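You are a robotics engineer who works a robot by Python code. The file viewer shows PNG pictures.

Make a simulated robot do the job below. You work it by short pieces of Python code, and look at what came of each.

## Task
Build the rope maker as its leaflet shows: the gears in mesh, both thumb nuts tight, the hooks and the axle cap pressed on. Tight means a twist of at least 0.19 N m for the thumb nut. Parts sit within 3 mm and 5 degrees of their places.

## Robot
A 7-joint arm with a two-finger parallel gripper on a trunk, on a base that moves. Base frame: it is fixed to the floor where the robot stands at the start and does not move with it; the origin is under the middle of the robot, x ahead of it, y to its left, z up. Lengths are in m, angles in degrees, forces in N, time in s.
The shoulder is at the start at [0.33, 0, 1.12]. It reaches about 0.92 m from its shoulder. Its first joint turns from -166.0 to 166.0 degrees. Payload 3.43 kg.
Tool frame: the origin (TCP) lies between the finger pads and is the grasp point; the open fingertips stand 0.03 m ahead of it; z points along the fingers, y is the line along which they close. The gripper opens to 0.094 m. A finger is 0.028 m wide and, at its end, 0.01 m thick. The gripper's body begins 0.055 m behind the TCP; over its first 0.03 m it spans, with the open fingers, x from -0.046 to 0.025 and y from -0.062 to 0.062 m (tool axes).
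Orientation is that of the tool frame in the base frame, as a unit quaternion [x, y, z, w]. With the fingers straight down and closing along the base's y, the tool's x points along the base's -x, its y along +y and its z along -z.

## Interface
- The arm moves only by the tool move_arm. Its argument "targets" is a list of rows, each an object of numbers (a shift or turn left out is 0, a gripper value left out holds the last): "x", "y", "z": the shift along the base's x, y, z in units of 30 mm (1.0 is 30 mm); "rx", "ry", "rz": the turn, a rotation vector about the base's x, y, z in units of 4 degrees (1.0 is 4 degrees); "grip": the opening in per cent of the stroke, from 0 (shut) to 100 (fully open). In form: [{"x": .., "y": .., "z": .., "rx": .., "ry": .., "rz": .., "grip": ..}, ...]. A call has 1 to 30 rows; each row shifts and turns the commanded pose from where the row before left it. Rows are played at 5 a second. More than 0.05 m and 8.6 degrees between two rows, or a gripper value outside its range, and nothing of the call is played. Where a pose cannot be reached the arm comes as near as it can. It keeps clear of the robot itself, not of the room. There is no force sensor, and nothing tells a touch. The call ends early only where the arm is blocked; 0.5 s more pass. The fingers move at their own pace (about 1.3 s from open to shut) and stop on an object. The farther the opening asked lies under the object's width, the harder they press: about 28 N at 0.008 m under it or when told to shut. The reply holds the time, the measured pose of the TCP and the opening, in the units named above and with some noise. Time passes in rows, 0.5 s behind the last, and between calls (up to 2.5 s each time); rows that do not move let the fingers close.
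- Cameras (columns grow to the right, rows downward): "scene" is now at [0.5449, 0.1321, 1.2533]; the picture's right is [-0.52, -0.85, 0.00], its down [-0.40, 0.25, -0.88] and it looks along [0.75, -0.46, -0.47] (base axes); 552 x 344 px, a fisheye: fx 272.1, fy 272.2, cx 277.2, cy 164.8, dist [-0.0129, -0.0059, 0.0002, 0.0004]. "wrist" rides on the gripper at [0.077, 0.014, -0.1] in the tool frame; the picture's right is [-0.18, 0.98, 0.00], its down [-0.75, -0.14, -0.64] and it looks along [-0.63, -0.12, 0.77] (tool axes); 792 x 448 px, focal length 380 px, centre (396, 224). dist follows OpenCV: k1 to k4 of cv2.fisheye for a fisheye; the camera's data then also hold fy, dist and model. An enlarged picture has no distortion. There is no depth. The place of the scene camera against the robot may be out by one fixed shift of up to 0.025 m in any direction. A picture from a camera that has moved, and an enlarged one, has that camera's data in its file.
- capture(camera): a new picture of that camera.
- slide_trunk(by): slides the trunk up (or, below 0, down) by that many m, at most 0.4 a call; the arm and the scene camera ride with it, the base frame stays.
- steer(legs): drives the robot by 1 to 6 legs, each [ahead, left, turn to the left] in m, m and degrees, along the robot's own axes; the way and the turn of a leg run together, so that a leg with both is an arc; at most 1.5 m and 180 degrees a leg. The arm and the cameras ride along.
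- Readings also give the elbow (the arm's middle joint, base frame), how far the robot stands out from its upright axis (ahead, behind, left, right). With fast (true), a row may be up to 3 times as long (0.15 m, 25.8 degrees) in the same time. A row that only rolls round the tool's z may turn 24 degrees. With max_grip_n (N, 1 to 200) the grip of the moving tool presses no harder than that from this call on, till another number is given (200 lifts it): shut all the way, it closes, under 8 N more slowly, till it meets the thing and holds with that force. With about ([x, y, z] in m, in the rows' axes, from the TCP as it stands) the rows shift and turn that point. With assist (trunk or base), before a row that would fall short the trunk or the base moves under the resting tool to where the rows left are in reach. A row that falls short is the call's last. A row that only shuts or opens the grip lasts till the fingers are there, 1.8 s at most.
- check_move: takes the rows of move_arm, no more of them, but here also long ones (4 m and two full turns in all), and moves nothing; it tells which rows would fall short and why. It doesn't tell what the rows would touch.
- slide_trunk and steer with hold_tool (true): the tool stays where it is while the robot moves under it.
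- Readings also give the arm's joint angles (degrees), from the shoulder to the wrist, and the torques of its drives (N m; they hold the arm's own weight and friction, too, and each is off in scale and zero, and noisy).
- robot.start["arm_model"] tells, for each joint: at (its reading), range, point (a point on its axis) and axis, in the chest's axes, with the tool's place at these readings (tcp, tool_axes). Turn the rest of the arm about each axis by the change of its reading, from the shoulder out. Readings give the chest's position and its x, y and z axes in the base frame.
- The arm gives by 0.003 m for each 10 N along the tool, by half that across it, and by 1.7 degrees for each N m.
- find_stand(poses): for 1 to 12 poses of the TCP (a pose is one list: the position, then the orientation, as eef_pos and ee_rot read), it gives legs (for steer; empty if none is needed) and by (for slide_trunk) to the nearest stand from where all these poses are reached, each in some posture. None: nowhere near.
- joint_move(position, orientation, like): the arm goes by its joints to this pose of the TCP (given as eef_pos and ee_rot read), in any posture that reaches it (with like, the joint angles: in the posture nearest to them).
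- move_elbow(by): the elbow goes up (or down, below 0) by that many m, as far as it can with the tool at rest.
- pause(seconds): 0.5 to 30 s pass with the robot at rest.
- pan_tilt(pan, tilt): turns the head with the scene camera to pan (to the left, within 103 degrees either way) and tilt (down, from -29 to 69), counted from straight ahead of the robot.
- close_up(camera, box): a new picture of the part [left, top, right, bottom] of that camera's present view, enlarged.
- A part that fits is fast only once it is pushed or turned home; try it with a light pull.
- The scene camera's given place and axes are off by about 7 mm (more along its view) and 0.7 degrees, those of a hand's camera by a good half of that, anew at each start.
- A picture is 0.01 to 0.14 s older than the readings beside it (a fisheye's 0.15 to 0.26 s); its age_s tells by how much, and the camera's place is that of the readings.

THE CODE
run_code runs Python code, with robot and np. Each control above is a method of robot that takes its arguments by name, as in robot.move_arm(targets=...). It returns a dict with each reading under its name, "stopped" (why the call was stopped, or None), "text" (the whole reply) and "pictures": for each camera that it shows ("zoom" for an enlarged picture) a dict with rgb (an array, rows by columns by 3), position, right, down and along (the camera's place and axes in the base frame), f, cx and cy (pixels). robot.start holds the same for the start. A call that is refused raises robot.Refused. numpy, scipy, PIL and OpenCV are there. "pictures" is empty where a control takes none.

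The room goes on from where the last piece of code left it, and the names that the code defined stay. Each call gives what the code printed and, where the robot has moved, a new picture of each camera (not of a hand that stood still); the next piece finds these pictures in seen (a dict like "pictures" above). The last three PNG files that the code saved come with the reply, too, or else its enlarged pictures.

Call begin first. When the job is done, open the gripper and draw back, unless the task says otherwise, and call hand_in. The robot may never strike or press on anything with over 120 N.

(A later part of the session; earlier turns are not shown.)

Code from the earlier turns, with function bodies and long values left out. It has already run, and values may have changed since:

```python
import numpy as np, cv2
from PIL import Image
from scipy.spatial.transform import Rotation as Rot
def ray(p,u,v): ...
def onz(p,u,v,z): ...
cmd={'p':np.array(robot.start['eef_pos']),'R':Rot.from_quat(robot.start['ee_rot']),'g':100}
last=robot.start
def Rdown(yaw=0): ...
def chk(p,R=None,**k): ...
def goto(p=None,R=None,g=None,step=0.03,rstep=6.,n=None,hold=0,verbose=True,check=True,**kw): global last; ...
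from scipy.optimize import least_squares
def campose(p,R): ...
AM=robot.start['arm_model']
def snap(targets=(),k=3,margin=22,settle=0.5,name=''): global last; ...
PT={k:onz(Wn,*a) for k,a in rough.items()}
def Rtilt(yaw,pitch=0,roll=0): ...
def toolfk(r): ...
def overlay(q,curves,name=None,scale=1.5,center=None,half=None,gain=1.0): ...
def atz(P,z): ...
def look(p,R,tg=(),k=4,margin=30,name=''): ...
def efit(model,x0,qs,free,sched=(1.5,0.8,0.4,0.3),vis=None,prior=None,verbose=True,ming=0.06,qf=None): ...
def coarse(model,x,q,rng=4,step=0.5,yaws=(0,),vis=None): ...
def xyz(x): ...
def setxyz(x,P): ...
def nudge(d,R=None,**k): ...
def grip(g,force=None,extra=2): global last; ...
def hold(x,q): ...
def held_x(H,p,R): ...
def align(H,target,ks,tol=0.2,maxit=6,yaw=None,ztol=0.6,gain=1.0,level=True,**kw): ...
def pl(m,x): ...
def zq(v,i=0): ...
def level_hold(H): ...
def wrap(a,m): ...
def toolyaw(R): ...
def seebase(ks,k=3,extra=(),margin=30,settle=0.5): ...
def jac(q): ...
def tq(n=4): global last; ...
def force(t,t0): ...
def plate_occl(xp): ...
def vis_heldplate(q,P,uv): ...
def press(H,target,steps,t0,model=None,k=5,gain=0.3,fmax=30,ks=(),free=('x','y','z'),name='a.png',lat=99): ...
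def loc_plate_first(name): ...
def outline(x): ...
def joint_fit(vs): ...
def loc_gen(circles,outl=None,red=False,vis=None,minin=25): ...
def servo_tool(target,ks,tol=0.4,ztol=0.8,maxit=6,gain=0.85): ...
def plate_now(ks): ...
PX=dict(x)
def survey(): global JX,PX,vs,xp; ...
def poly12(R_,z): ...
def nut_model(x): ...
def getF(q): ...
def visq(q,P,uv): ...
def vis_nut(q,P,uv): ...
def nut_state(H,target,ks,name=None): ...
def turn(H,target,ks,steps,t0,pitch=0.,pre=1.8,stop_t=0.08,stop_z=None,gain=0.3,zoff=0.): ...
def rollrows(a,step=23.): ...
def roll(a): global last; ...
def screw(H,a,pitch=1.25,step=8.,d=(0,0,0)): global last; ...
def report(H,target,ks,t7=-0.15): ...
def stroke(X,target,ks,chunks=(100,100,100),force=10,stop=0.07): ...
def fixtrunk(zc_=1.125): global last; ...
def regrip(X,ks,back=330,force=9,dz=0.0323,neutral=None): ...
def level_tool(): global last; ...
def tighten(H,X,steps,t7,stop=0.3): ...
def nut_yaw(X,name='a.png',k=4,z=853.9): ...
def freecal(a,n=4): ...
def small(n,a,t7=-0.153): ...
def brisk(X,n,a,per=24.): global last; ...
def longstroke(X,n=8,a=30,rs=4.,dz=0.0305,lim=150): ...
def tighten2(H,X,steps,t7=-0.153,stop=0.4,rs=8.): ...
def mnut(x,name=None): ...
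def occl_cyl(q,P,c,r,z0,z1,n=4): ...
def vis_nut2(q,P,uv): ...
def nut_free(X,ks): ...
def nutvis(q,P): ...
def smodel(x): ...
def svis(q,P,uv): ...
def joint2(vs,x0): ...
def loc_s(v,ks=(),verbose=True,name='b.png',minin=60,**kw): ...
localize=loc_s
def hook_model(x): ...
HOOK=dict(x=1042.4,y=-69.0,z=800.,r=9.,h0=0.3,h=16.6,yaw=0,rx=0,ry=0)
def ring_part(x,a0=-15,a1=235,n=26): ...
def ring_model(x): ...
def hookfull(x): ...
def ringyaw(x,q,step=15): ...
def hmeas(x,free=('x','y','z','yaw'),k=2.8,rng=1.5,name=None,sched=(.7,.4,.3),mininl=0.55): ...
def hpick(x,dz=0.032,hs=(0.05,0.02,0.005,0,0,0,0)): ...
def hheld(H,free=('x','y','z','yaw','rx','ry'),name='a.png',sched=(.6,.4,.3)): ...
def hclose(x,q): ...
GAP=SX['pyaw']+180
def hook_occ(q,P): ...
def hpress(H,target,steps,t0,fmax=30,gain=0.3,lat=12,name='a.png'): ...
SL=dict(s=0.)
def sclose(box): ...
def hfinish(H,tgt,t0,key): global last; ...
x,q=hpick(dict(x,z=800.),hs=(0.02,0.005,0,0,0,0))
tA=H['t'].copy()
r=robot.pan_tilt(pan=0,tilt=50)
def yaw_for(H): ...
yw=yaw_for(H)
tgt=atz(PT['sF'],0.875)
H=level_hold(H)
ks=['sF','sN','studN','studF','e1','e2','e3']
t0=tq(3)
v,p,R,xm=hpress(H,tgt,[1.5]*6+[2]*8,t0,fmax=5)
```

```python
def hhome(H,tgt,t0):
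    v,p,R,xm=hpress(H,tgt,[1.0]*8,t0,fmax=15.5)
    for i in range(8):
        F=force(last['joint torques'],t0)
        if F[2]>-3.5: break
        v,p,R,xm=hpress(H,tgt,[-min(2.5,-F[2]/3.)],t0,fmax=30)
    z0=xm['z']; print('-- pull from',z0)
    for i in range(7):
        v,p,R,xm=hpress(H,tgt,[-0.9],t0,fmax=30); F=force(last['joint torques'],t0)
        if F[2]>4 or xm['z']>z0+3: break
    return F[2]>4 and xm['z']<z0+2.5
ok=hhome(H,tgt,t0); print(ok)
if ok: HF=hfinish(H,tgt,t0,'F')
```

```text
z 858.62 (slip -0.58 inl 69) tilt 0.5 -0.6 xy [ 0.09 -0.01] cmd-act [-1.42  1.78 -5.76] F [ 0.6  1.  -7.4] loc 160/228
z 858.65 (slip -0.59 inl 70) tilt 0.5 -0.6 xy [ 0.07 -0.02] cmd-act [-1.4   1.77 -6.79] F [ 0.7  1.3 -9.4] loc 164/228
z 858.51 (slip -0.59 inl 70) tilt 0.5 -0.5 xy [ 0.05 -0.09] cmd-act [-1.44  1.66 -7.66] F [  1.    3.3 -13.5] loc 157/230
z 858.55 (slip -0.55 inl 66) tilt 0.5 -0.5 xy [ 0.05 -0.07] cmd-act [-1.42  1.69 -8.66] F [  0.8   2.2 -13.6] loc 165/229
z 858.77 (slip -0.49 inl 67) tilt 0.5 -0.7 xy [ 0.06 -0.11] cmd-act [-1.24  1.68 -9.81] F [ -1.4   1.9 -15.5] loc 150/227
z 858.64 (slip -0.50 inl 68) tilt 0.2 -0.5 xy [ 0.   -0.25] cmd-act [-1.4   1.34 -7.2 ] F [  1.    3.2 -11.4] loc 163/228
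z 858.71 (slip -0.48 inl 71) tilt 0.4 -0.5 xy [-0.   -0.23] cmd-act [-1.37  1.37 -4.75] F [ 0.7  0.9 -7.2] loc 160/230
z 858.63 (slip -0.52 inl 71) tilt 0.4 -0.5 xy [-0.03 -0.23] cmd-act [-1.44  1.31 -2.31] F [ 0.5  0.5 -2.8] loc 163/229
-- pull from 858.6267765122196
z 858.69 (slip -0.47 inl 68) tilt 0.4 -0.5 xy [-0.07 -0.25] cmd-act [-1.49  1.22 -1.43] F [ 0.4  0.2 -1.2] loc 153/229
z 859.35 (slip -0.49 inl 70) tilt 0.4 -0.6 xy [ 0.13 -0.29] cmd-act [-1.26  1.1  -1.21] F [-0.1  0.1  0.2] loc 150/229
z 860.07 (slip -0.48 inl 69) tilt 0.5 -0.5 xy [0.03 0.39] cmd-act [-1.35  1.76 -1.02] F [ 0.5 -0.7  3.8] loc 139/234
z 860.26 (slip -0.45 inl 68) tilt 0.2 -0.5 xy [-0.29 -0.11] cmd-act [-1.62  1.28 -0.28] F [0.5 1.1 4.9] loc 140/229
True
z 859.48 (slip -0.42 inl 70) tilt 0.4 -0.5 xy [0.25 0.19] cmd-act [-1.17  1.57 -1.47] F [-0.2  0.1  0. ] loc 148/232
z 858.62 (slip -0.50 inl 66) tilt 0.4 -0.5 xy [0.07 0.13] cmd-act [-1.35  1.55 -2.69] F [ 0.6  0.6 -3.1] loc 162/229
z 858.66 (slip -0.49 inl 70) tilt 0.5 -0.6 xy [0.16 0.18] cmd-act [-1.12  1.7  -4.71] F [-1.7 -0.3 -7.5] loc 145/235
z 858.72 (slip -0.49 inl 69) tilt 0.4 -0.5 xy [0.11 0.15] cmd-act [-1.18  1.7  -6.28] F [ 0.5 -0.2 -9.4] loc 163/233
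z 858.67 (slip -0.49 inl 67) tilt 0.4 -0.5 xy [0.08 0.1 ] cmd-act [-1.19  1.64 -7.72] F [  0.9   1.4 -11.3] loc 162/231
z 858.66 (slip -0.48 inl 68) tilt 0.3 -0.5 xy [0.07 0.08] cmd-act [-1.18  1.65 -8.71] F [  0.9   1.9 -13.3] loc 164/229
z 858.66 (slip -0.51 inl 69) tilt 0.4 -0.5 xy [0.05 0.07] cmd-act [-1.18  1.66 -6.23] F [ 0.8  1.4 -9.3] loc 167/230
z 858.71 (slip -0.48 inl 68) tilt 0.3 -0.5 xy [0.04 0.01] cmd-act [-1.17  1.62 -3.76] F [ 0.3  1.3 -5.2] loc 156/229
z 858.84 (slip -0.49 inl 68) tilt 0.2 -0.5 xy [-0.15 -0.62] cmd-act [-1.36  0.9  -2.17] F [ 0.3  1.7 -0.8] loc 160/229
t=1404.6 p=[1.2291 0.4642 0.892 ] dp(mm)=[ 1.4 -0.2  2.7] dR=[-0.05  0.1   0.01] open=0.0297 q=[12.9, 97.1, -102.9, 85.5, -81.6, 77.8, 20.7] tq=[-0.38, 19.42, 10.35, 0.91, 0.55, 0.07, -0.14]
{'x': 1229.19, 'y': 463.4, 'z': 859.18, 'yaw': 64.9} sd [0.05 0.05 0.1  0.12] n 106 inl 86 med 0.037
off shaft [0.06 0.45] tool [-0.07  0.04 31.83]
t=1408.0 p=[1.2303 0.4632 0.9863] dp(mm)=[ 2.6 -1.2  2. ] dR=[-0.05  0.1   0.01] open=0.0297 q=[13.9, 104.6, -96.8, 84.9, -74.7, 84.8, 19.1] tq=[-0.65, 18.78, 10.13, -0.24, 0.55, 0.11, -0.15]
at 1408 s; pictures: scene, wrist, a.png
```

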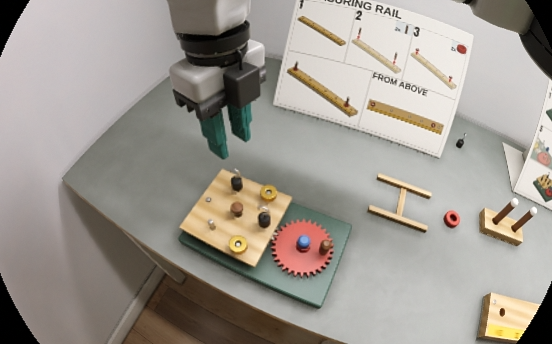

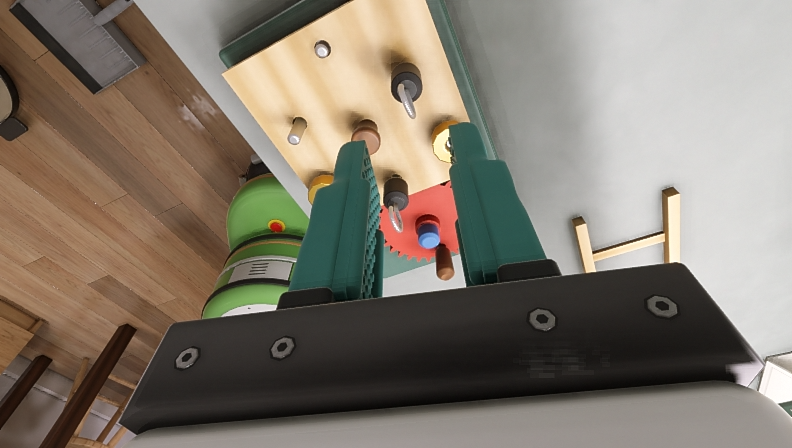

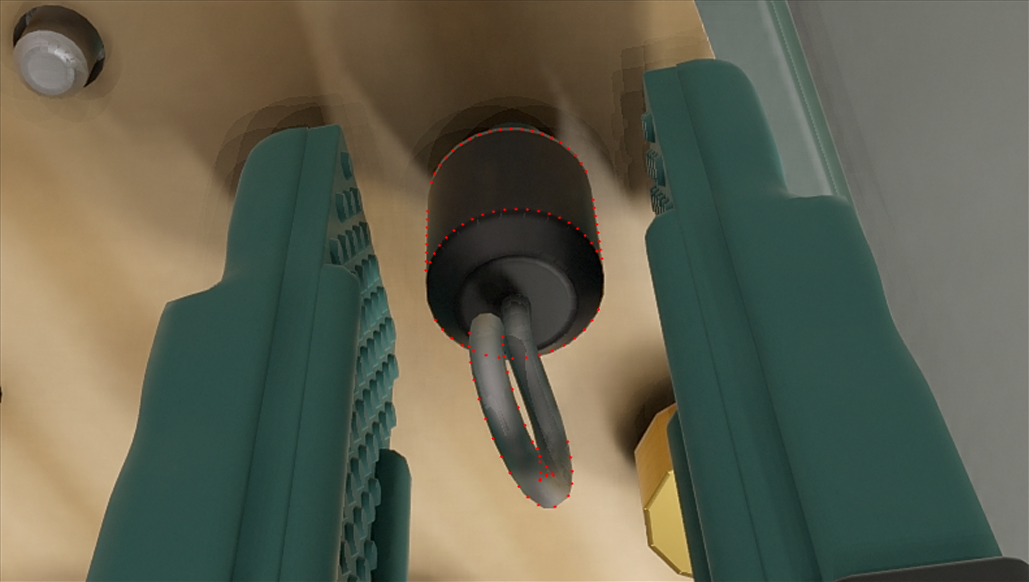

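```python
goto([1.21,0.42,1.02],Rdown(-110),g=60)
goto([1.2,0.1,1.02],Rdown(-60))
r=robot.pan_tilt(pan=-40,tilt=35); print(r['stopped'])
v1=look([1.25,-0.02,1.01],Rdown(-30),[[1.385,-0.06,0.82]],k=3)
Image.fromarray(zq(v1,0)['rgb']).save('a.png'); print(last['joint angles'])
```

```text
t=1409.2 p=[1.2131 0.4183 1.0206] dp(mm)=[ 3.1 -1.7  0.6] dR=[ 0.23 -0.12 -0.2 ] open=0.0566 q=[21.9, 106.7, -91.5, 92.4, -73.5, 87.7, 0.0] tq=[-0.61, 18.06, 10.28, -0.42, 0.63, 0.12, -0.17]
t=1411.8 p=[1.2021 0.0977 1.0234] dp(mm)=[ 2.1 -2.3  3.4] dR=[ 0.26 -0.02 -0.  ] open=0.0566 q=[66.6, 99.7, -82.1, 102.9, -78.5, 95.3, -82.6] tq=[-0.32, 16.54, 10.27, 0.57, 0.7, 0.13, -0.16]
None
t=1415.1 p=[ 1.2525 -0.0203  1.012 ] dp(mm)=[ 2.5 -0.3  2. ] dR=[ 0.05 -0.25  0.09] open=0.0566 q=[69.5, 96.7, -83.2, 84.4, -83.9, 97.1, -134.5] tq=[-0.25, 19.78, 10.31, 1.3, 0.58, 0.07, -0.12]
[69.5, 96.7, -83.2, 84.4, -83.9, 97.1, -134.5]
at 1415 s; pictures: scene, wrist, a.png
```

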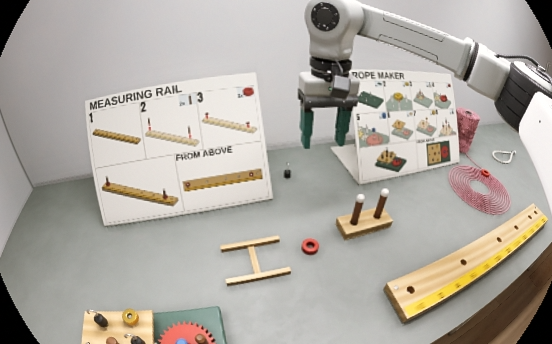

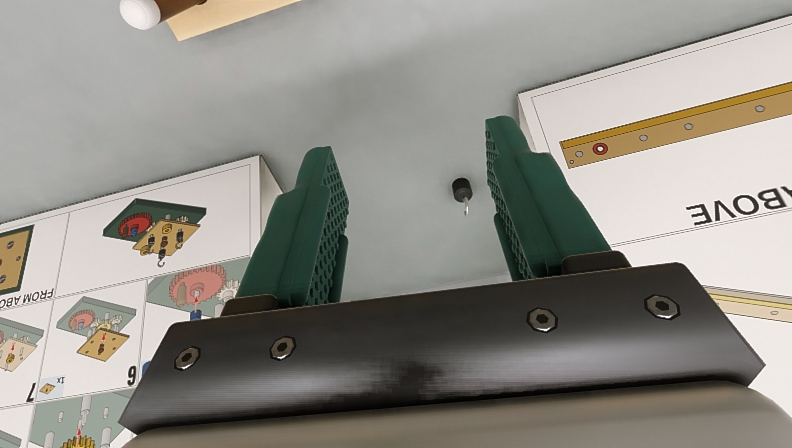

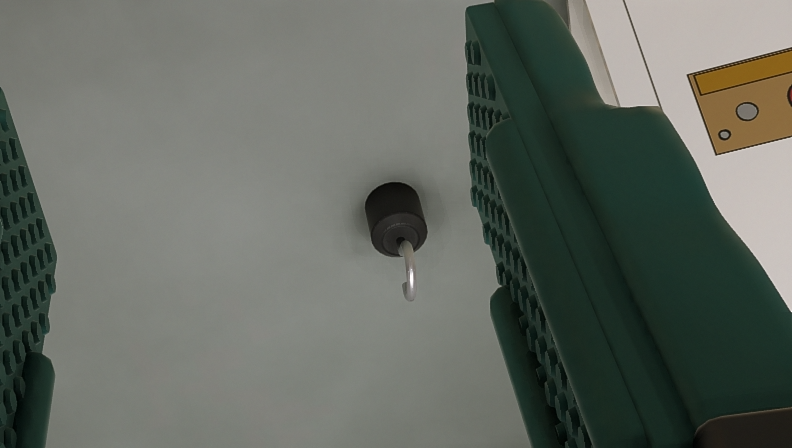

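```python
q=zq(v1,0); h1=onz(q,398,232,0.8166); x=dict(HOOK,x=h1[0]*1e3,y=h1[1]*1e3)
x=coarse(hook_model,x,q,rng=4); x=efit(hook_model,x,[q],['x','y'],sched=(1.,.6,.4))
HK1=ringyaw(x,q); print(HK1)
overlay(q,[hookfull(HK1)[0]],'b.png',scale=4,center=xyz(x)+[0,0,0.02],half=80,gain=1.5)
qf_=zq(v1,None); cL=onz(qf_,517,93,0.8); cL2=onz(qf_,790,15,0.8); cR=onz(qf_,261,155,0.8)
U=np.array([np.cos(np.radians(-25)),np.sin(np.radians(-25))]); V=np.array([-U[1],U[0]])
def uvh(P): d=(P-xyz(HK1))*1e3; return np.round([U@d[:2],V@d[:2],d[2]],1)
print(cL,uvh(cL),uvh(cL2),cR,uvh(cR))
v2=look([1.27,-0.02,1.05],Rtilt(-28,-25),[xyz(HK1)+[0,0,0.02]],k=3)
```

```text
{'x': 1391.22, 'y': -62.49} sd [0.02 0.02] n 75 inl 44 med 0.076
[(326.3, 27), (146.1, 26), (145.9, 24), (325.9, 22), (302.9, 12), (123.2, 10)]
{'x': 1391.2151537178393, 'y': -62.49117913171189, 'z': 800.0, 'r': 9.0, 'h0': 0.3, 'h': 16.6, 'yaw': 326.29385761051816, 'rx': 0, 'ry': 0, '_n': 45, '_inl': 27, '_med': 0.07948270774999802}
[1.3449 0.0254 0.8   ] [-79.1  60.1   0. ] [-84.1 258.8   0. ] [ 1.2417 -0.1845  0.8   ] [ -83.9 -173.8    0. ]
t=1417.1 p=[ 1.2735 -0.0206  1.0508] dp(mm)=[ 3.5 -0.6  0.8] dR=[0.07 0.12 0.04] open=0.0566 q=[74.6, 100.5, -78.8, 98.3, -97.7, 84.2, -127.2] tq=[-0.29, 17.56, 10.44, 0.15, 0.21, -0.09, -0.15]
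at 1417 s; pictures: scene, wrist, b.png
```

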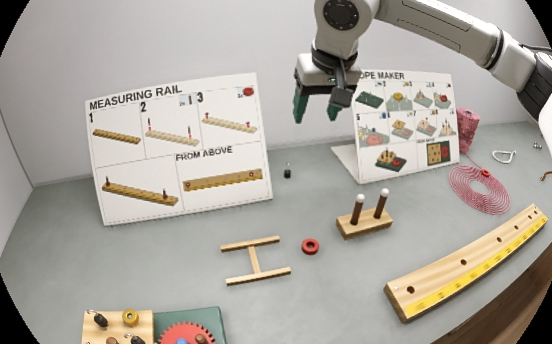

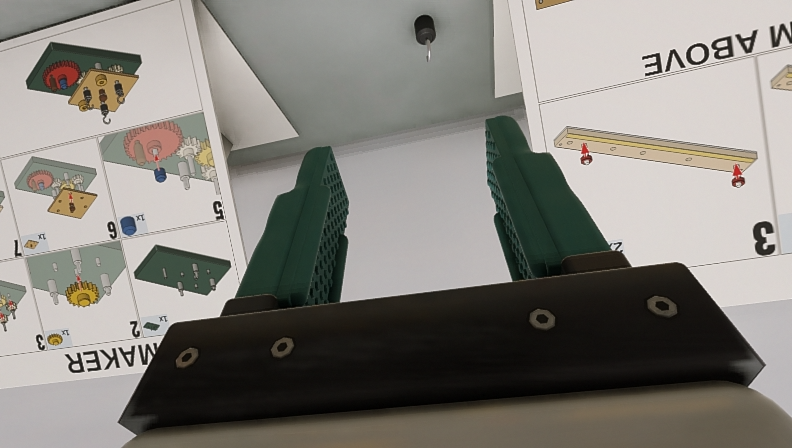

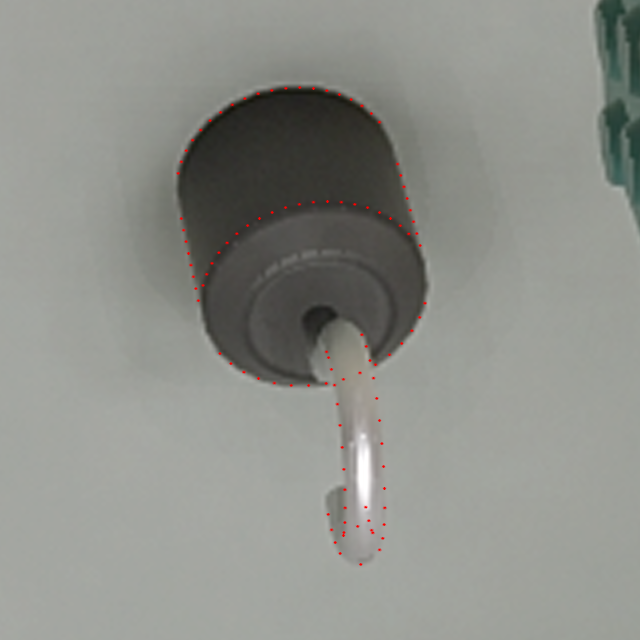

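```python
q2=zq(v2,None)
def onplane(q,u,v,P0,nrm):
    o,d=ray(q,u,v); return o+d*((P0-o)@nrm)/(d@nrm)
U3=np.r_[U,0]; V3=np.r_[V,0]
for uv in ((508,1),(523,90),(547,152)): print('front edge',uvh(onplane(q2,*uv,cL,V3)))
print('back foot',uvh(onz(q2,495,96,0.8)),'table back',uvh(onz(q2,400,134,0.8)),'rope back foot',uvh(onz(q2,298,136,0.8)))
e=onplane(q2,547,152,cL,V3)-cL; e/=np.linalg.norm(e); nf=np.cross(e,V3)
for uv in ((715,305),(790,292)): print('top edge',uvh(onplane(q2,*uv,cL,nf)))
am=robot.start['arm_model']; print(am)
r=robot.close_up(camera='scene',box=[280,0,420,130]); Image.fromarray(r['pictures']['zoom']['rgb']).resize((1000,1000*r['pictures']['zoom']['rgb'].shape[0]//r['pictures']['zoom']['rgb'].shape[1])).save('a.png')
```

```text
front edge [-48.8  60.1  62.5]
front edge [-21.7  60.1 119.5]
front edge [-32.8  60.1 180.2]
back foot [113.3  65.6   0. ] table back [145.3 -52.7   0. ] rope back foot [ 109.8 -174.8    0. ]
top edge [ -8.2 124.9 276. ]
top edge [ -8.7 159.9 273.9]
{'at': [24.19, 108.7, -68.31, 109.08, -64.63, 103.06, -88.54], 'range': [[-164.0, 164.0], [-66.0, 124.0], [-147.0, 147.0], [2.0, 147.0], [-164.0, 164.0], [-115.0, 115.0], [-172.0, 172.0]], 'point': [[-0.0002, 0.0, 0.1003], [-0.0002, 0.0, 0.0003], [0.0959, -0.0432, 0.036], [0.3305, -0.1104, 0.1324], [0.3619, -0.0107, 0.1719], [0.2917, 0.2055, 0.2225], [0.2918, 0.2055, 0.1525]], 'axis': [[0.0002, 0.0, -1.0], [-0.4098, -0.9122, -0.0001], [0.864, -0.3882, 0.3208], [-0.4234, -0.2151, 0.88], [-0.0248, 0.9738, 0.2261], [-0.9997, -0.0254, -0.0002], [0.0002, 0.0, -1.0]], 'slides': [False, False, False, False, False, False, False], 'tcp': [0.2918, 0.2055, 0.0175], 'tool_axes': [[-1.0, 0.0, -0.0002], [0.0, 1.0, 0.0], [0.0002, 0.0, -1.0]]}
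at 1417 s; pictures: a.png
```

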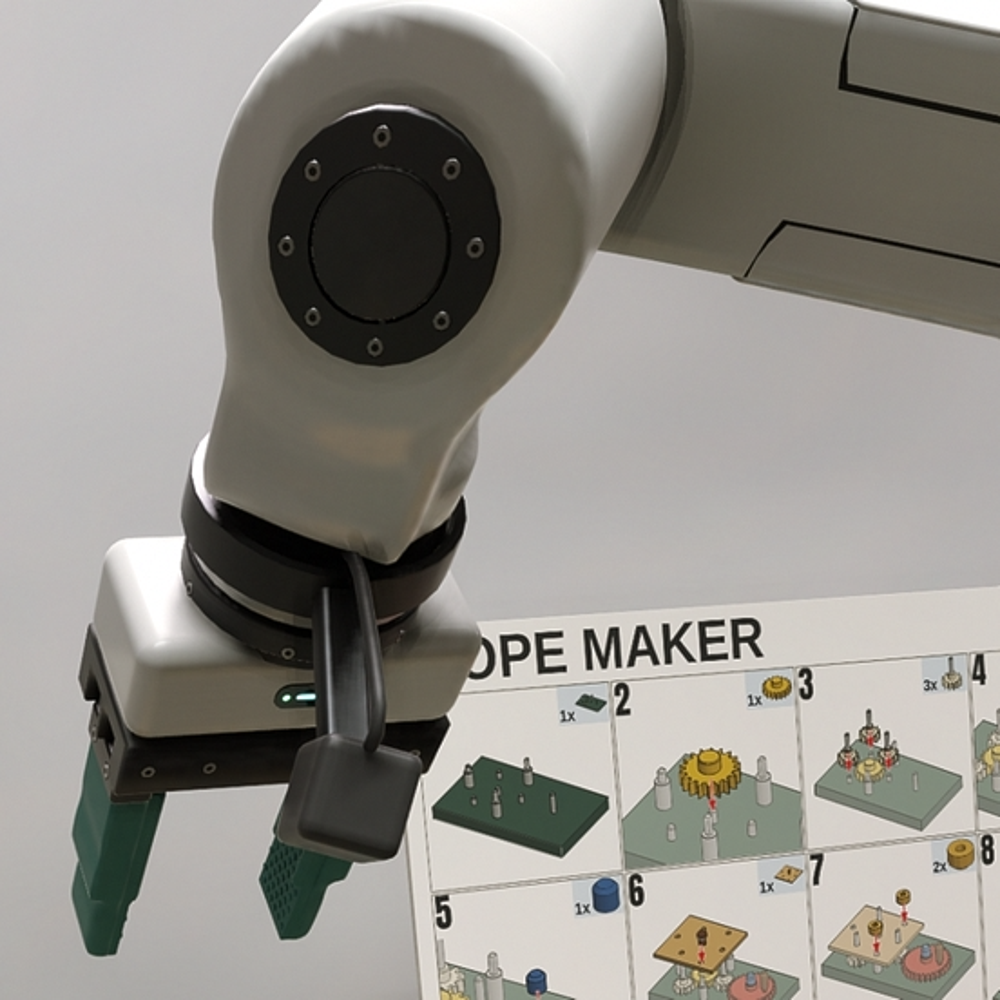

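```python
def huv(u,v,z): return xyz(HK1)+(U3*u+V3*v+[0,0,z])*1e-3
goto(huv(-140,-40,250),Rdown(-35),g=34)
roll(-180); roll(-75); print(toolyaw(cmd['R']),last['joint angles'],last['elbow'])
Rg=Rtilt(32,-20)
def gpos(x,R,zc_=0.012,ahead=0.0225): return xyz(x)+[0,0,zc_]-R.apply([0,0,ahead])
print(uvh(gpos(HK1,Rg)))
print(chk(huv(-70,-45,170),Rg)); print(chk(gpos(HK1,Rg),Rg))
```

```text
t=1418.5 p=[ 1.2492 -0.0408  1.05  ] dp(mm)=[ 1.8 -1.2  0. ] dR=[-0.11  0.03  0.2 ] open=0.0319 q=[70.2, 100.3, -81.6, 80.4, -81.2, 99.9, -133.7] tq=[-0.37, 19.95, 9.93, 0.83, 0.51, 0.1, -0.12]
70.00000000000001 [71.1, 110.9, -95.5, 81.2, -68.5, 88.1, 118.8] [0.9258, -0.1202, 1.2534]
[-4.2 -6.5 33.1]
every row is in reach
every row is in reach
at 1422 s; pictures: scene, wrist
```

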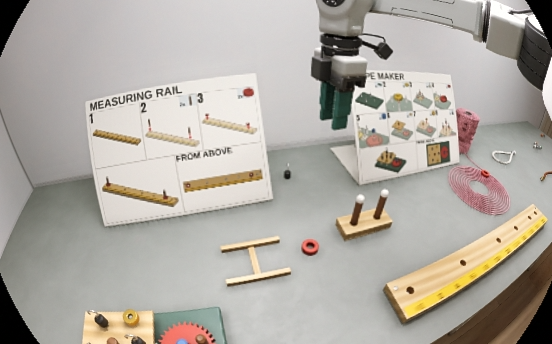

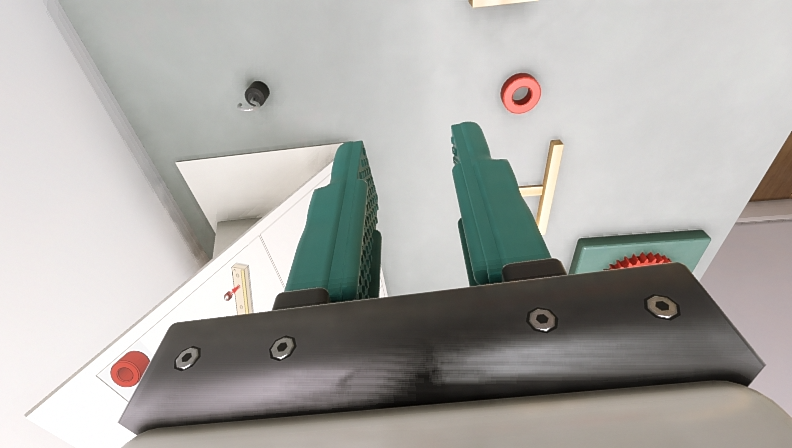

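```python
v3=snap(()); v3['pos'],v3['Rc']=campose(*toolfk(v3['r'])); q3=zq(v3,None)
for uv in ((25,413),(130,333),(255,232),(330,165)): print('edge',uvh(onplane(q3,*uv,cL,V3)))
print('foot',uvh(onz(q3,176,162,0.802)),uvh(onz(q3,335,144,0.802)))
top=onplane(q3,25,413,cL,V3)
E=cL+(top-cL)*np.linspace(0,1,60)[:,None]
sheet=np.vstack([E+V3*s for s in np.linspace(0,0.15,16)])
cR2=np.vstack([cR+(E-cL)*0.9-V3*s for s in np.linspace(0,0.15,16)])
def clear(p,R,P):
    T=R.inv().apply(P-p)*1e3; out=[]
    for nm,lo,hi in (('fingers',(-14,-36,-55),(14,36,30)),('body',(-46,-62,-85),(25,62,-55)),('house',(-46,-62,-120),(30,62,-85)),('cam',(55,-10,-135),(110,40,-85))):
        d=np.maximum(np.maximum(np.array(lo)-T,T-np.array(hi)),0); out.append((nm,round(np.linalg.norm(d,axis=1).min())))
    r=np.hypot(T[:,0],T[:,1]); d=np.hypot(np.maximum(r-55,0),np.maximum(np.maximum(-190-T[:,2],T[:,2]+120),0)); out.append(('neck',round(d.min())))
    out.append(('wrist',round((np.linalg.norm(T-[0,0,-205],axis=1)-90).min())))
    return out
for yw,pt in ((32,-20),(35,-22),(40,-22),(36,-25)):
    Rg=Rtilt(yw,pt); g=gpos(HK1,Rg)
    print(yw,pt,clear(g,Rg,sheet),min(a[1] for a in clear(g,Rg,cR2)))
    for s in (0.03,0.06,0.1): print('   back',s,min(a[1] for a in clear(g-Rg.apply([0,0,s]),Rg,sheet)),min(a[1] for a in clear(g-Rg.apply([0,0,s]),Rg,cR2)))
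```

```text
edge [ 68.9  60.1 265.7]
edge [ 38.3  60.1 220.3]
edge [-13.3  60.1 134.3]
edge [-59.1  60.1  43.6]
foot [113.   64.6   2. ] [-58.6  60.3   2. ]
32 -20 [('fingers', 44), ('body', 20), ('house', 38), ('cam', 122), ('neck', 55), ('wrist', 58)] 41
   back 0.03 38 46
   back 0.06 45 54
   back 0.1 58 62
35 -22 [('fingers', 46), ('body', 26), ('house', 44), ('cam', 127), ('neck', 61), ('wrist', 64)] 33
   back 0.03 44 38
   back 0.06 48 46
   back 0.1 63 55
40 -22 [('fingers', 47), ('body', 30), ('house', 48), ('cam', 132), ('neck', 62), ('wrist', 65)] 27
   back 0.03 47 31
   back 0.06 51 37
   back 0.1 67 50
36 -25 [('fingers', 47), ('body', 32), ('house', 51), ('cam', 132), ('neck', 69), ('wrist', 74)] 26
   back 0.03 47 31
   back 0.06 51 40
   back 0.1 68 47
at 1422 s; pictures: scene, wrist
```

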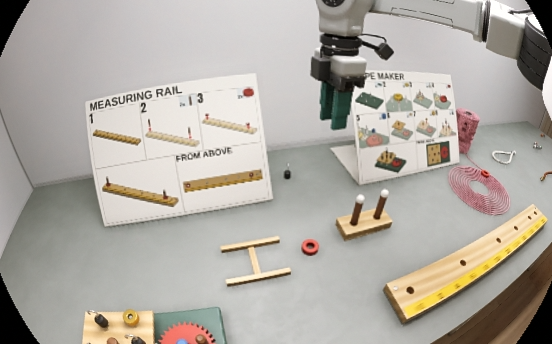

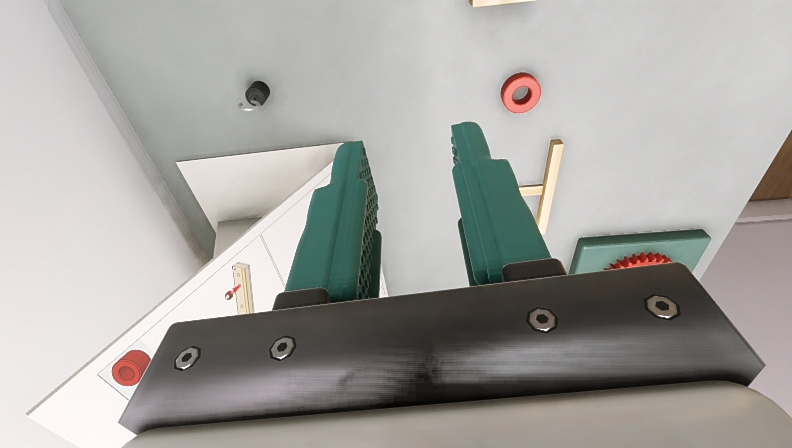

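```python
def armpts(r):
    q=r['joint angles']; A=[np.array(a)/np.linalg.norm(a) for a in AM['axis']]; Cs=[np.array(c) for c in AM['point']]; p=np.array(AM['tcp'])
    for i in range(6,-1,-1):
        Ri=Rot.from_rotvec(A[i]*np.radians(q[i]-AM['at'][i])); c=Cs[i]; p=c+Ri.apply(p-c)
        for j in range(i+1,7): A[j]=Ri.apply(A[j]); Cs[j]=c+Ri.apply(Cs[j]-c)
    M=np.array(r['chest axes']).T; o=np.array(r['chest position'])
    return [o+M@c for c in Cs],[M@a for a in A],o+M@p
Rg=Rtilt(35,-20)
goto(huv(-110,-20,190),Rg,step=0.015,rstep=4)
r=robot.pan_tilt(pan=-45,tilt=25); last=robot.pause(seconds=0.5)
Cs,A,p=armpts(last); print([uvh(c) for c in Cs],uvh(p),last['joint angles'],uvh(np.array(last['elbow'])))
r=robot.close_up(camera='scene',box=[220,10,460,230]); zs=r['pictures']['zoom']
print({k:zs[k] for k in zs if k!='rgb'},zs['rgb'].shape)
qz=dict(zs); 
for k in ('position','right','down','along'): qz[k]=np.array(qz[k])
def cyl(c,a,r,s):
    e1=np.cross(a,[0.3,0.2,1]); e1/=np.linalg.norm(e1); e2=np.cross(a,e1); t=np.linspace(0,2*np.pi,40)[:,None]
    return c+a*s+r*(np.cos(t)*e1+np.sin(t)*e2)
W5=Cs[4]+A[4]*((Cs[5]-Cs[4])@A[4]); a6=(W5-Cs[5]); a6/=np.linalg.norm(a6)
overlay(qz,[cyl(Cs[5],a6,0.05,-0.04),cyl(Cs[5],a6,0.05,0.11),cyl(W5,A[4],0.048,-0.06),np.array([W5,Cs[5],p])],'a.png',scale=2)
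```

```text
t=1424.8 p=[ 1.2844 -0.0365  0.9914] dp(mm)=[ 1.3 -2.4  1.4] dR=[-0.19  0.01  0.19] open=0.0319 q=[76.0, 101.5, -96.3, 85.1, -68.4, 67.2, 150.2] tq=[-0.3, 19.61, 10.68, 0.54, 0.7, -0.17, -0.17]
[array([-662.1,  -20.9,  425.3]), array([-662.1,  -20.9,  325.3]), array([-593.8, -105.8,  347.7]), array([-404.8, -281.3,  395.8]), array([-296.2, -255.2,  394.2]), array([-142.4,  -80.5,  384.9]), array([-130.3,  -60.1,  319. ])] [-106.9  -20.5  192.1] [76.0, 101.6, -96.3, 85.1, -68.3, 67.2, 150.2] [-408.3 -282.2  397. ]
{'position': array([0.9801, 0.3055, 1.2651]), 'right': array([-0.7106, -0.7036,  0.0001]), 'down': array([-0.2979,  0.3007, -0.906 ]), 'along': array([ 0.6375, -0.6438, -0.4233]), 'f': 464.2, 'cx': 112.2, 'cy': 393.7, 'age_s': 0.197} (552, 552, 3)
at 1426 s; pictures: scene, wrist, a.png
```

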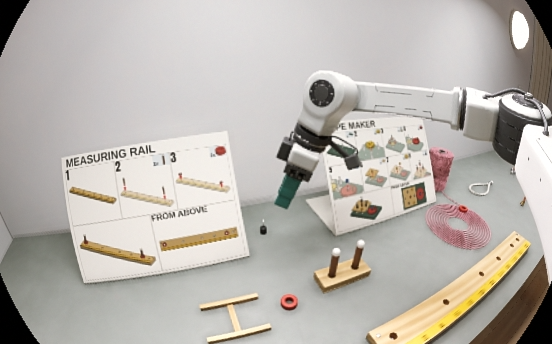

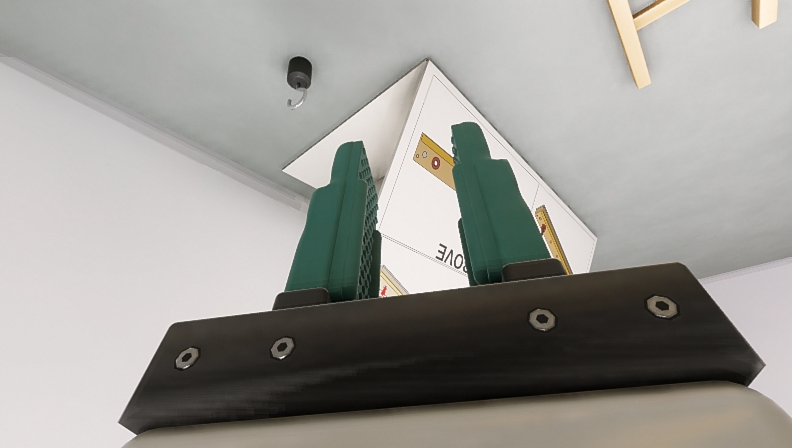

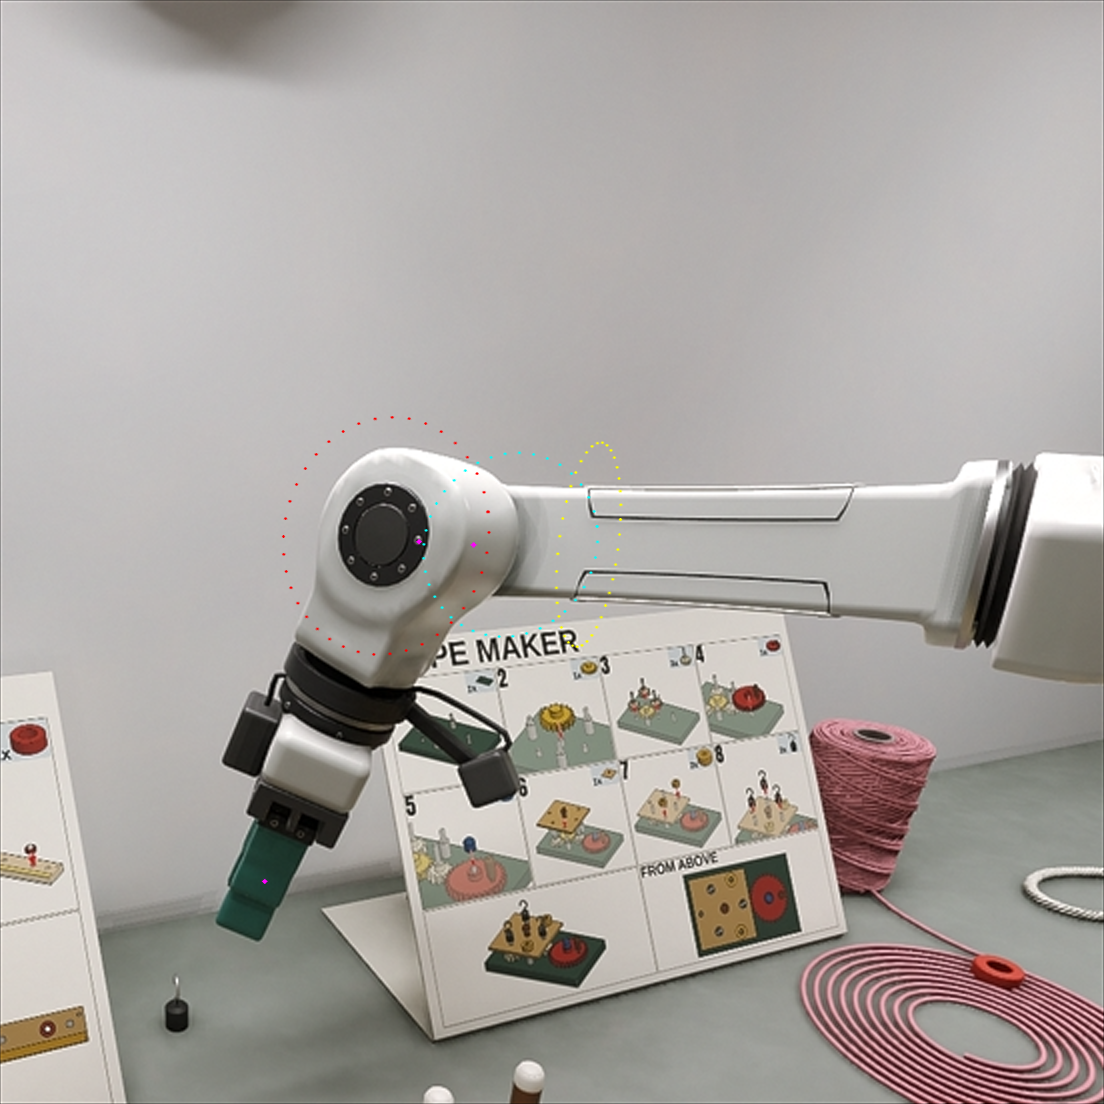

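```python
def fkfull(q,r):
    rr=dict(r); rr['joint angles']=list(q); Cs,A,p=armpts(rr); Rt=Rot.identity()
    A0=[np.array(a)/np.linalg.norm(a) for a in AM['axis']]
    for i in range(7): Rt=Rt*Rot.from_rotvec(A0[i]*np.radians(q[i]-AM['at'][i]))
    return Cs,A,p,Rot.from_matrix(np.array(r['chest axes']).T)*Rt*Rot.from_matrix(np.array(AM['tool_axes']).T)
def ik(p,R,q0,ez):
    def f(q):
        Cs,A,pp,RR=fkfull(q,last); return np.r_[(pp-p)*1e3,np.degrees((RR*R.inv()).as_rotvec())*3,(Cs[3][2]-ez)*100]
    return least_squares(f,q0).x
def segd(P,a,b):
    t=np.clip((P-a)@(b-a)/((b-a)@(b-a)),0,1); return np.linalg.norm(P-(a+t[:,None]*(b-a)),axis=1).min()
cR2=np.vstack([cR+(E-cL)-V3*s for s in np.linspace(0,0.2,21)])
def armclear(q,P):
    Cs,A,p,R=fkfull(q,last); W5=Cs[4]+A[4]*((Cs[5]-Cs[4])@A[4]); a6=(W5-Cs[5]); a6/=np.linalg.norm(a6)
    return dict(wrist=round(1e3*(segd(P,Cs[5]-a6*0.025,Cs[5]+a6*0.07)-0.045)),fore=round(1e3*(segd(P,Cs[4],W5)-0.04)),hand=min(a[1] for a in clear(p,R,P)[:5]))
for yw,pt in ((35,-20),(30,-22),(35,-16)):
    Rg=Rtilt(yw,pt); g=gpos(HK1,Rg)
    for s in (0,0.05,0.1):
        for ez in (1.08,1.18):
            q=ik(g-Rg.apply([0,0,s]),Rg,np.array(last['joint angles']),ez)
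            print(yw,pt,s,ez,np.round(q),'rail',armclear(q,sheet),'rope',armclear(q,cR2))
```

```text
35 -20 0 1.08 [  59.   84. -101.   53.  -73.   63.  134.] rail {'wrist': 89, 'fore': 155, 'hand': 23} rope {'wrist': 17, 'fore': 26, 'hand': 50}
35 -20 0 1.18 [  50.  103. -146.   61.  -20.   42.  116.] rail {'wrist': 85, 'fore': 160, 'hand': 23} rope {'wrist': 29, 'fore': 37, 'hand': 50}
35 -20 0.05 1.08 [ 63.  83. -89.  58. -83.  72. 137.] rail {'wrist': 121, 'fore': 177, 'hand': 45} rope {'wrist': 34, 'fore': 42, 'hand': 58}
35 -20 0.05 1.18 [  58.  102. -128.   62.  -41.   51.  127.] rail {'wrist': 118, 'fore': 182, 'hand': 45} rope {'wrist': 41, 'fore': 49, 'hand': 58}
35 -20 0.1 1.08 [ 65.  82. -79.  60. -90.  81. 139.] rail {'wrist': 153, 'fore': 202, 'hand': 60} rope {'wrist': 59, 'fore': 66, 'hand': 59}
35 -20 0.1 1.18 [  64.  101. -114.   63.  -53.   60.  132.] rail {'wrist': 151, 'fore': 206, 'hand': 60} rope {'wrist': 64, 'fore': 71, 'hand': 59}
30 -22 0 1.08 [  61.   84. -102.   57.  -74.   59.  140.] rail {'wrist': 95, 'fore': 158, 'hand': 21} rope {'wrist': 20, 'fore': 30, 'hand': 57}
30 -22 0 1.18 [  53.  103. -144.   64.  -23.   38.  123.] rail {'wrist': 91, 'fore': 164, 'hand': 21} rope {'wrist': 32, 'fore': 41, 'hand': 57}
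30 -22 0.05 1.08 [ 65.  83. -90.  61. -83.  68. 144.] rail {'wrist': 129, 'fore': 182, 'hand': 44} rope {'wrist': 40, 'fore': 49, 'hand': 60}
30 -22 0.05 1.18 [  61.  102. -126.   65.  -44.   47.  133.] rail {'wrist': 127, 'fore': 187, 'hand': 44} rope {'wrist': 48, 'fore': 55, 'hand': 60}
30 -22 0.1 1.08 [ 67.  82. -81.  65. -89.  77. 145.] rail {'wrist': 164, 'fore': 209, 'hand': 60} rope {'wrist': 67, 'fore': 75, 'hand': 59}
30 -22 0.1 1.18 [  66.  101. -113.   67.  -56.   56.  139.] rail {'wrist': 162, 'fore': 213, 'hand': 60} rope {'wrist': 72, 'fore': 80, 'hand': 59}
35 -16 0 1.08 [ 57.  84. -99.  51. -78.  67. 136.] rail {'wrist': 75, 'fore': 142, 'hand': 17} rope {'wrist': 24, 'fore': 34, 'hand': 55}
35 -16 0 1.18 [  48.  103. -147.   58.  -23.   46.  120.] rail {'wrist': 71, 'fore': 148, 'hand': 17} rope {'wrist': 32, 'fore': 41, 'hand': 55}
35 -16 0.05 1.08 [ 60.  83. -86.  55. -87.  77. 138.] rail {'wrist': 105, 'fore': 161, 'hand': 43} rope {'wrist': 37, 'fore': 46, 'hand': 63}
35 -16 0.05 1.18 [  56.  102. -128.   59.  -44.   55.  130.] rail {'wrist': 103, 'fore': 166, 'hand': 43} rope {'wrist': 42, 'fore': 51, 'hand': 63}
35 -16 0.1 1.08 [ 61.  81. -75.  58. -95.  86. 139.] rail {'wrist': 136, 'fore': 184, 'hand': 54} rope {'wrist': 58, 'fore': 66, 'hand': 69}
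35 -16 0.1 1.18 [  61.  101. -113.   60.  -57.   64.  135.] rail {'wrist': 134, 'fore': 187, 'hand': 54} rope {'wrist': 61, 'fore': 70, 'hand': 69}
at 1426 s; pictures: none, as the robot has not moved
```

```python
Rg=Rtilt(30,-22); ZC=0.0135
goto(gpos(HK1,Rg,ZC)-Rg.apply([0,0,0.14]),Rg,step=0.012,rstep=3)
x,q=hmeas(dict(HK1,yaw=-34.),free=('x','y','yaw'),k=3.5,rng=3,name='a.png',mininl=0.4)
for s in (0.09,0.055):
    e=(gpos(x,Rg,ZC)-Rg.apply([0,0,s])-q['tool'][0])*1e3; nudge(e,step=0.008,verbose=False)
    x,q=hmeas(x,free=('x','y','yaw'),k=3,rng=2,name='a.png',mininl=0.4)
    print(last['joint angles'],armclear(last['joint angles'],sheet),armclear(last['joint angles'],cR2))
```

```text
t=1428.3 p=[ 1.3379 -0.0957  0.9662] dp(mm)=[-0.6 -2.8  2. ] dR=[0.02 0.04 0.23] open=0.0319 q=[70.1, 96.7, -98.2, 67.3, -67.3, 67.1, 142.6] tq=[0.14, 21.7, 10.26, 0.76, 0.68, -0.18, -0.17]
{'x': 1391.27, 'y': -62.18, 'z': 800.0, 'yaw': -34.08, 'rx': 0, 'ry': 0} inl 72/108 in tool [  3.89   1.22 177.59]
{'x': 1391.11, 'y': -62.26, 'z': 800.0, 'yaw': -34.24, 'rx': 0, 'ry': 0} inl 66/108 in tool [  5.85  -0.15 125.33]
[66.9, 92.9, -100.7, 64.8, -69.5, 63.5, 142.6] {'wrist': 155, 'fore': 203, 'hand': 54} {'wrist': 63, 'fore': 71, 'hand': 61}
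{'x': 1391.11, 'y': -61.94, 'z': 800.0, 'yaw': -34.63, 'rx': 0, 'ry': 0} inl 73/108 in tool [ 6.88  0.08 87.82]
[64.3, 89.9, -102.2, 61.8, -70.6, 61.2, 141.8] {'wrist': 129, 'fore': 182, 'hand': 42} {'wrist': 43, 'fore': 51, 'hand': 62}
at 1433 s; pictures: scene, wrist, a.png
```

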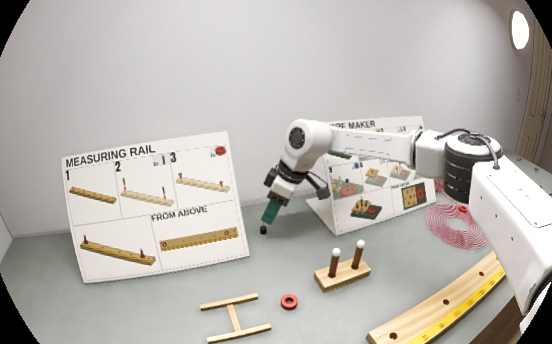

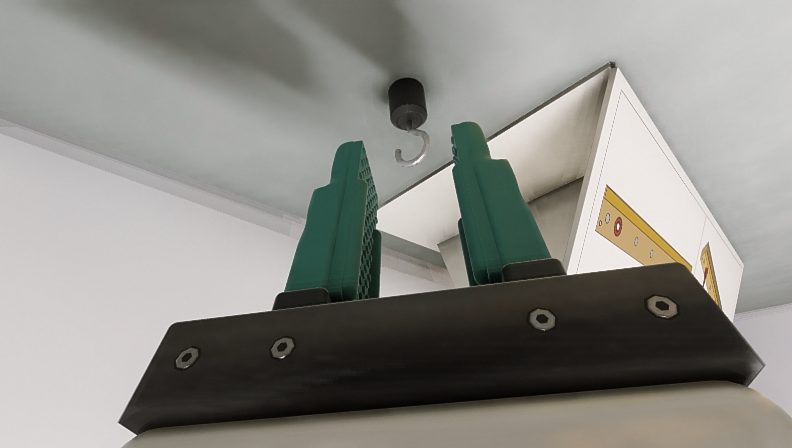

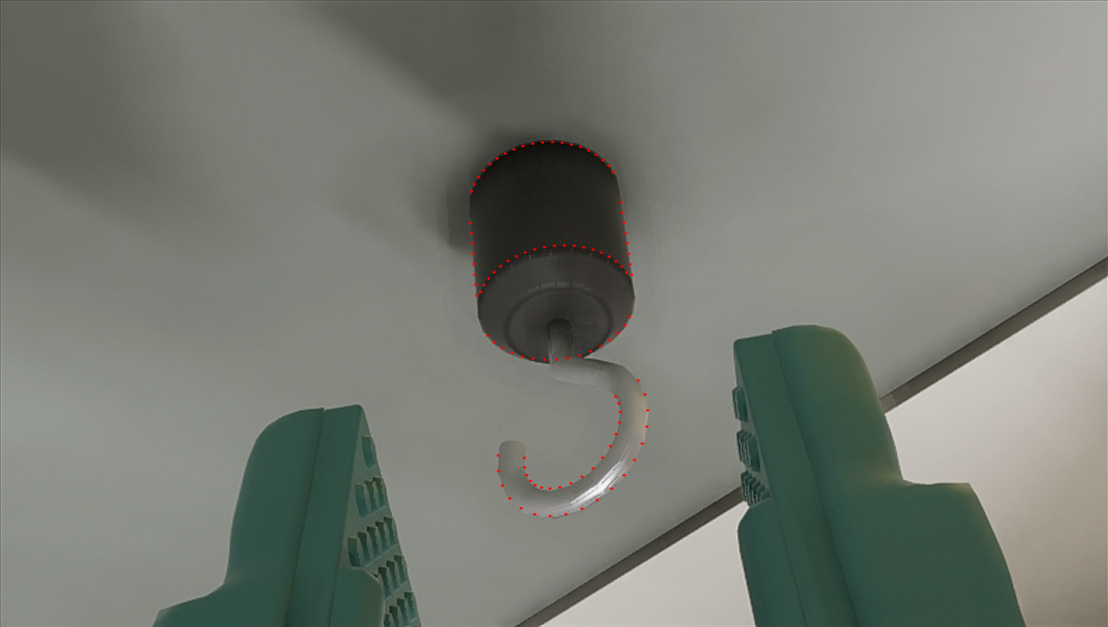

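```python
for s in (0.025,0.006,0,0,0,0):
    e=(gpos(x,Rg,ZC)-Rg.apply([0,0,s])-q['tool'][0])*1e3
    if s==0 and np.linalg.norm(e)<0.9: break
    nudge(e*(1 if s>0 else 0.7),step=0.006,verbose=False)
    x,q=hmeas(x,free=('x','y','z','yaw'),k=2.8,rng=1.5,name='a.png',mininl=0.4)
    if abs(x['z']-800)>2.5: raise RuntimeError('z')
print(np.round(e,2),last['joint angles'],last['joint torques'],armclear(last['joint angles'],sheet),armclear(last['joint angles'],cR2))
```

```text
{'x': 1391.15, 'y': -61.85, 'z': 801.05, 'yaw': -34.02, 'rx': 0, 'ry': 0} inl 85/108 in tool [ 5.54  1.03 60.12]
{'x': 1390.19, 'y': -62.56, 'z': 800.75, 'yaw': -33.66, 'rx': 0, 'ry': 0} inl 75/108 in tool [ 6.12 -0.26 39.3 ]
{'x': 1390.78, 'y': -62.79, 'z': 801.32, 'yaw': -34.06, 'rx': 0, 'ry': 0} inl 74/108 in tool [ 6.01 -0.79 36.21]
{'x': 1390.18, 'y': -62.46, 'z': 800.87, 'yaw': -33.8, 'rx': 0, 'ry': 0} inl 81/108 in tool [ 4.71 -0.38 35.05]
[ 0.5  -0.12  0.11] [60.9, 85.5, -103.9, 57.0, -71.8, 58.2, 140.0] [-0.38, 23.25, 9.46, 1.42, 0.74, -0.13, -0.15] {'wrist': 96, 'fore': 159, 'hand': 22} {'wrist': 21, 'fore': 31, 'hand': 58}
at 1438 s; pictures: scene, wrist, a.png
```

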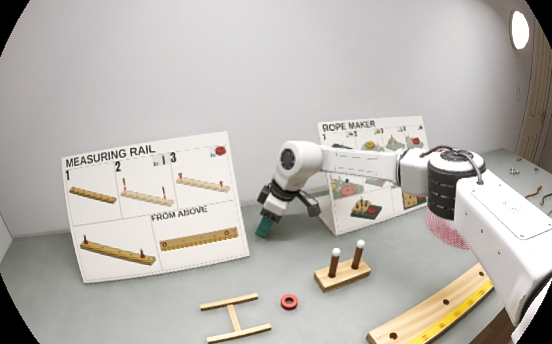

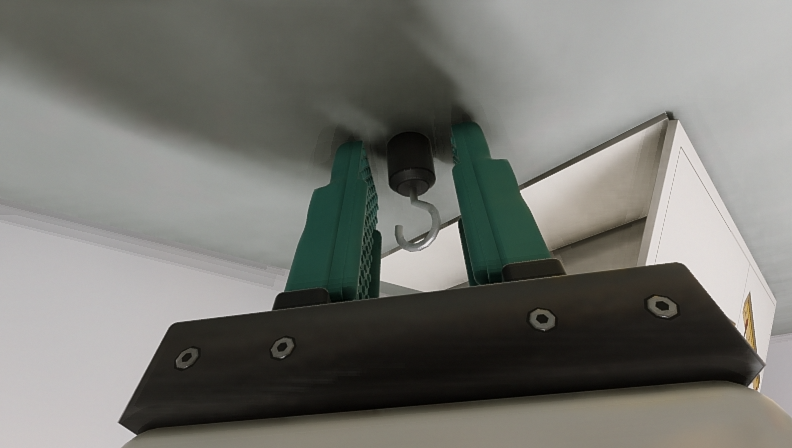

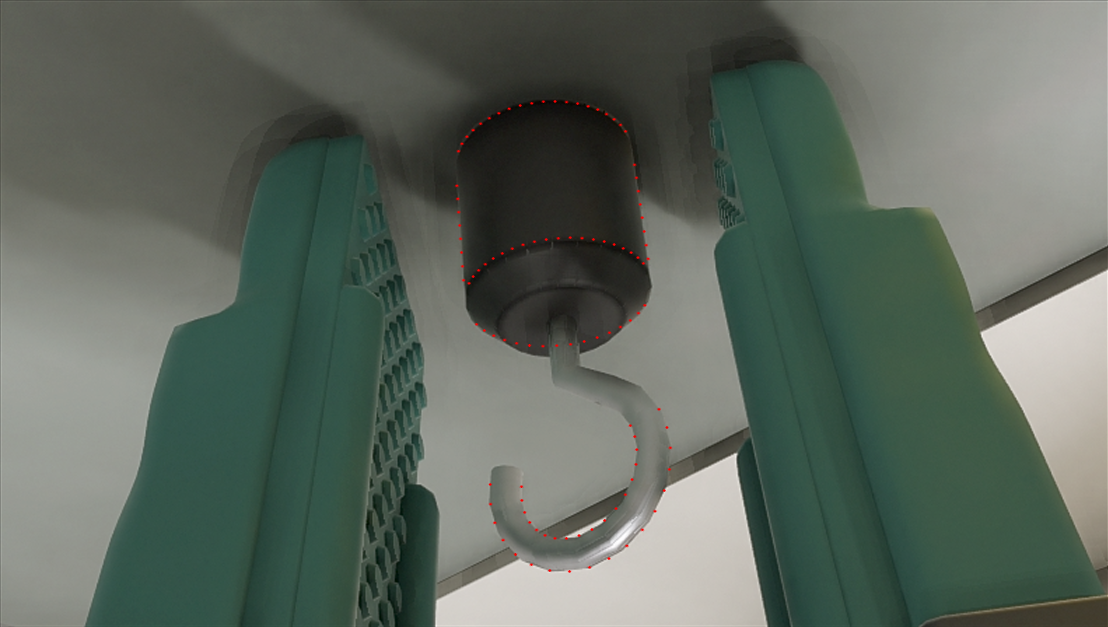

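```python
grip(0,200)
p,R=q['tool']; t=R.inv().apply(xyz(x)-p); t[1]=0; H=hold(setxyz(x,p+R.apply(t)),q)
nudge([0,0,8],step=0.004,verbose=False)
nudge(-Rg.apply([0,0,60.]),step=0.008,verbose=False)
H=hheld(H); print(held_x(H,*toolfk(last)))
nudge(-Rg.apply([0,0,100.]),step=0.012)
goto(huv(-150,-20,200),step=0.015)
r=robot.pan_tilt(pan=-50,tilt=50)
```

```text
t=1439.6 p=[ 1.3829 -0.065   0.8346] dp(mm)=[ 2.3  1.6 -0.1] dR=[ 0.03 -0.1   0.36] open=0.0173 q=[60.8, 85.5, -103.9, 56.9, -71.7, 58.2, 140.0] tq=[-0.33, 22.16, 8.95, 1.56, 0.61, -0.08, -0.14]
{'x': 1370.98, 'y': -76.12, 'z': 863.77, 'yaw': -47.12, 'rx': -0.9, 'ry': 0.68} sd [0.1  0.06 0.1  0.65 0.1  0.17] n 72 inl 47 med 0.064
held at [ 5.02 -0.26 35.08] axis in tool (deg) [-22.56   0.42] inl 47/84 open 0.0173
{'x': 1370.9772216299707, 'y': -76.12052774020376, 'z': 863.7716197408396, 'r': 9.0, 'h0': 0.3, 'h': 16.6, 'yaw': -47.12054212244592, 'rx': -0.9037392669928535, 'ry': 0.683349695532632, '_n': 72, '_inl': 47, '_med': 0.06375255296668852}
t=1445.5 p=[ 1.3296 -0.0964  0.9892] dp(mm)=[ 0.9  0.1 -1.8] dR=[ 0.03 -0.1   0.36] open=0.0173 q=[71.6, 98.0, -95.5, 68.5, -67.6, 69.8, 143.4] tq=[-0.35, 21.77, 10.35, 0.81, 0.82, -0.08, -0.13]
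t=1447.4 p=[ 1.2489 -0.0184  0.9995] dp(mm)=[ 2.1 -1.2 -0.5] dR=[-0.06 -0.12  0.23] open=0.0173 q=[82.2, 103.0, -93.9, 96.1, -70.4, 63.9, 160.6] tq=[-0.43, 17.14, 10.74, 0.05, 0.75, -0.13, -0.15]
at 1449 s; pictures: scene, wrist, a.png
```

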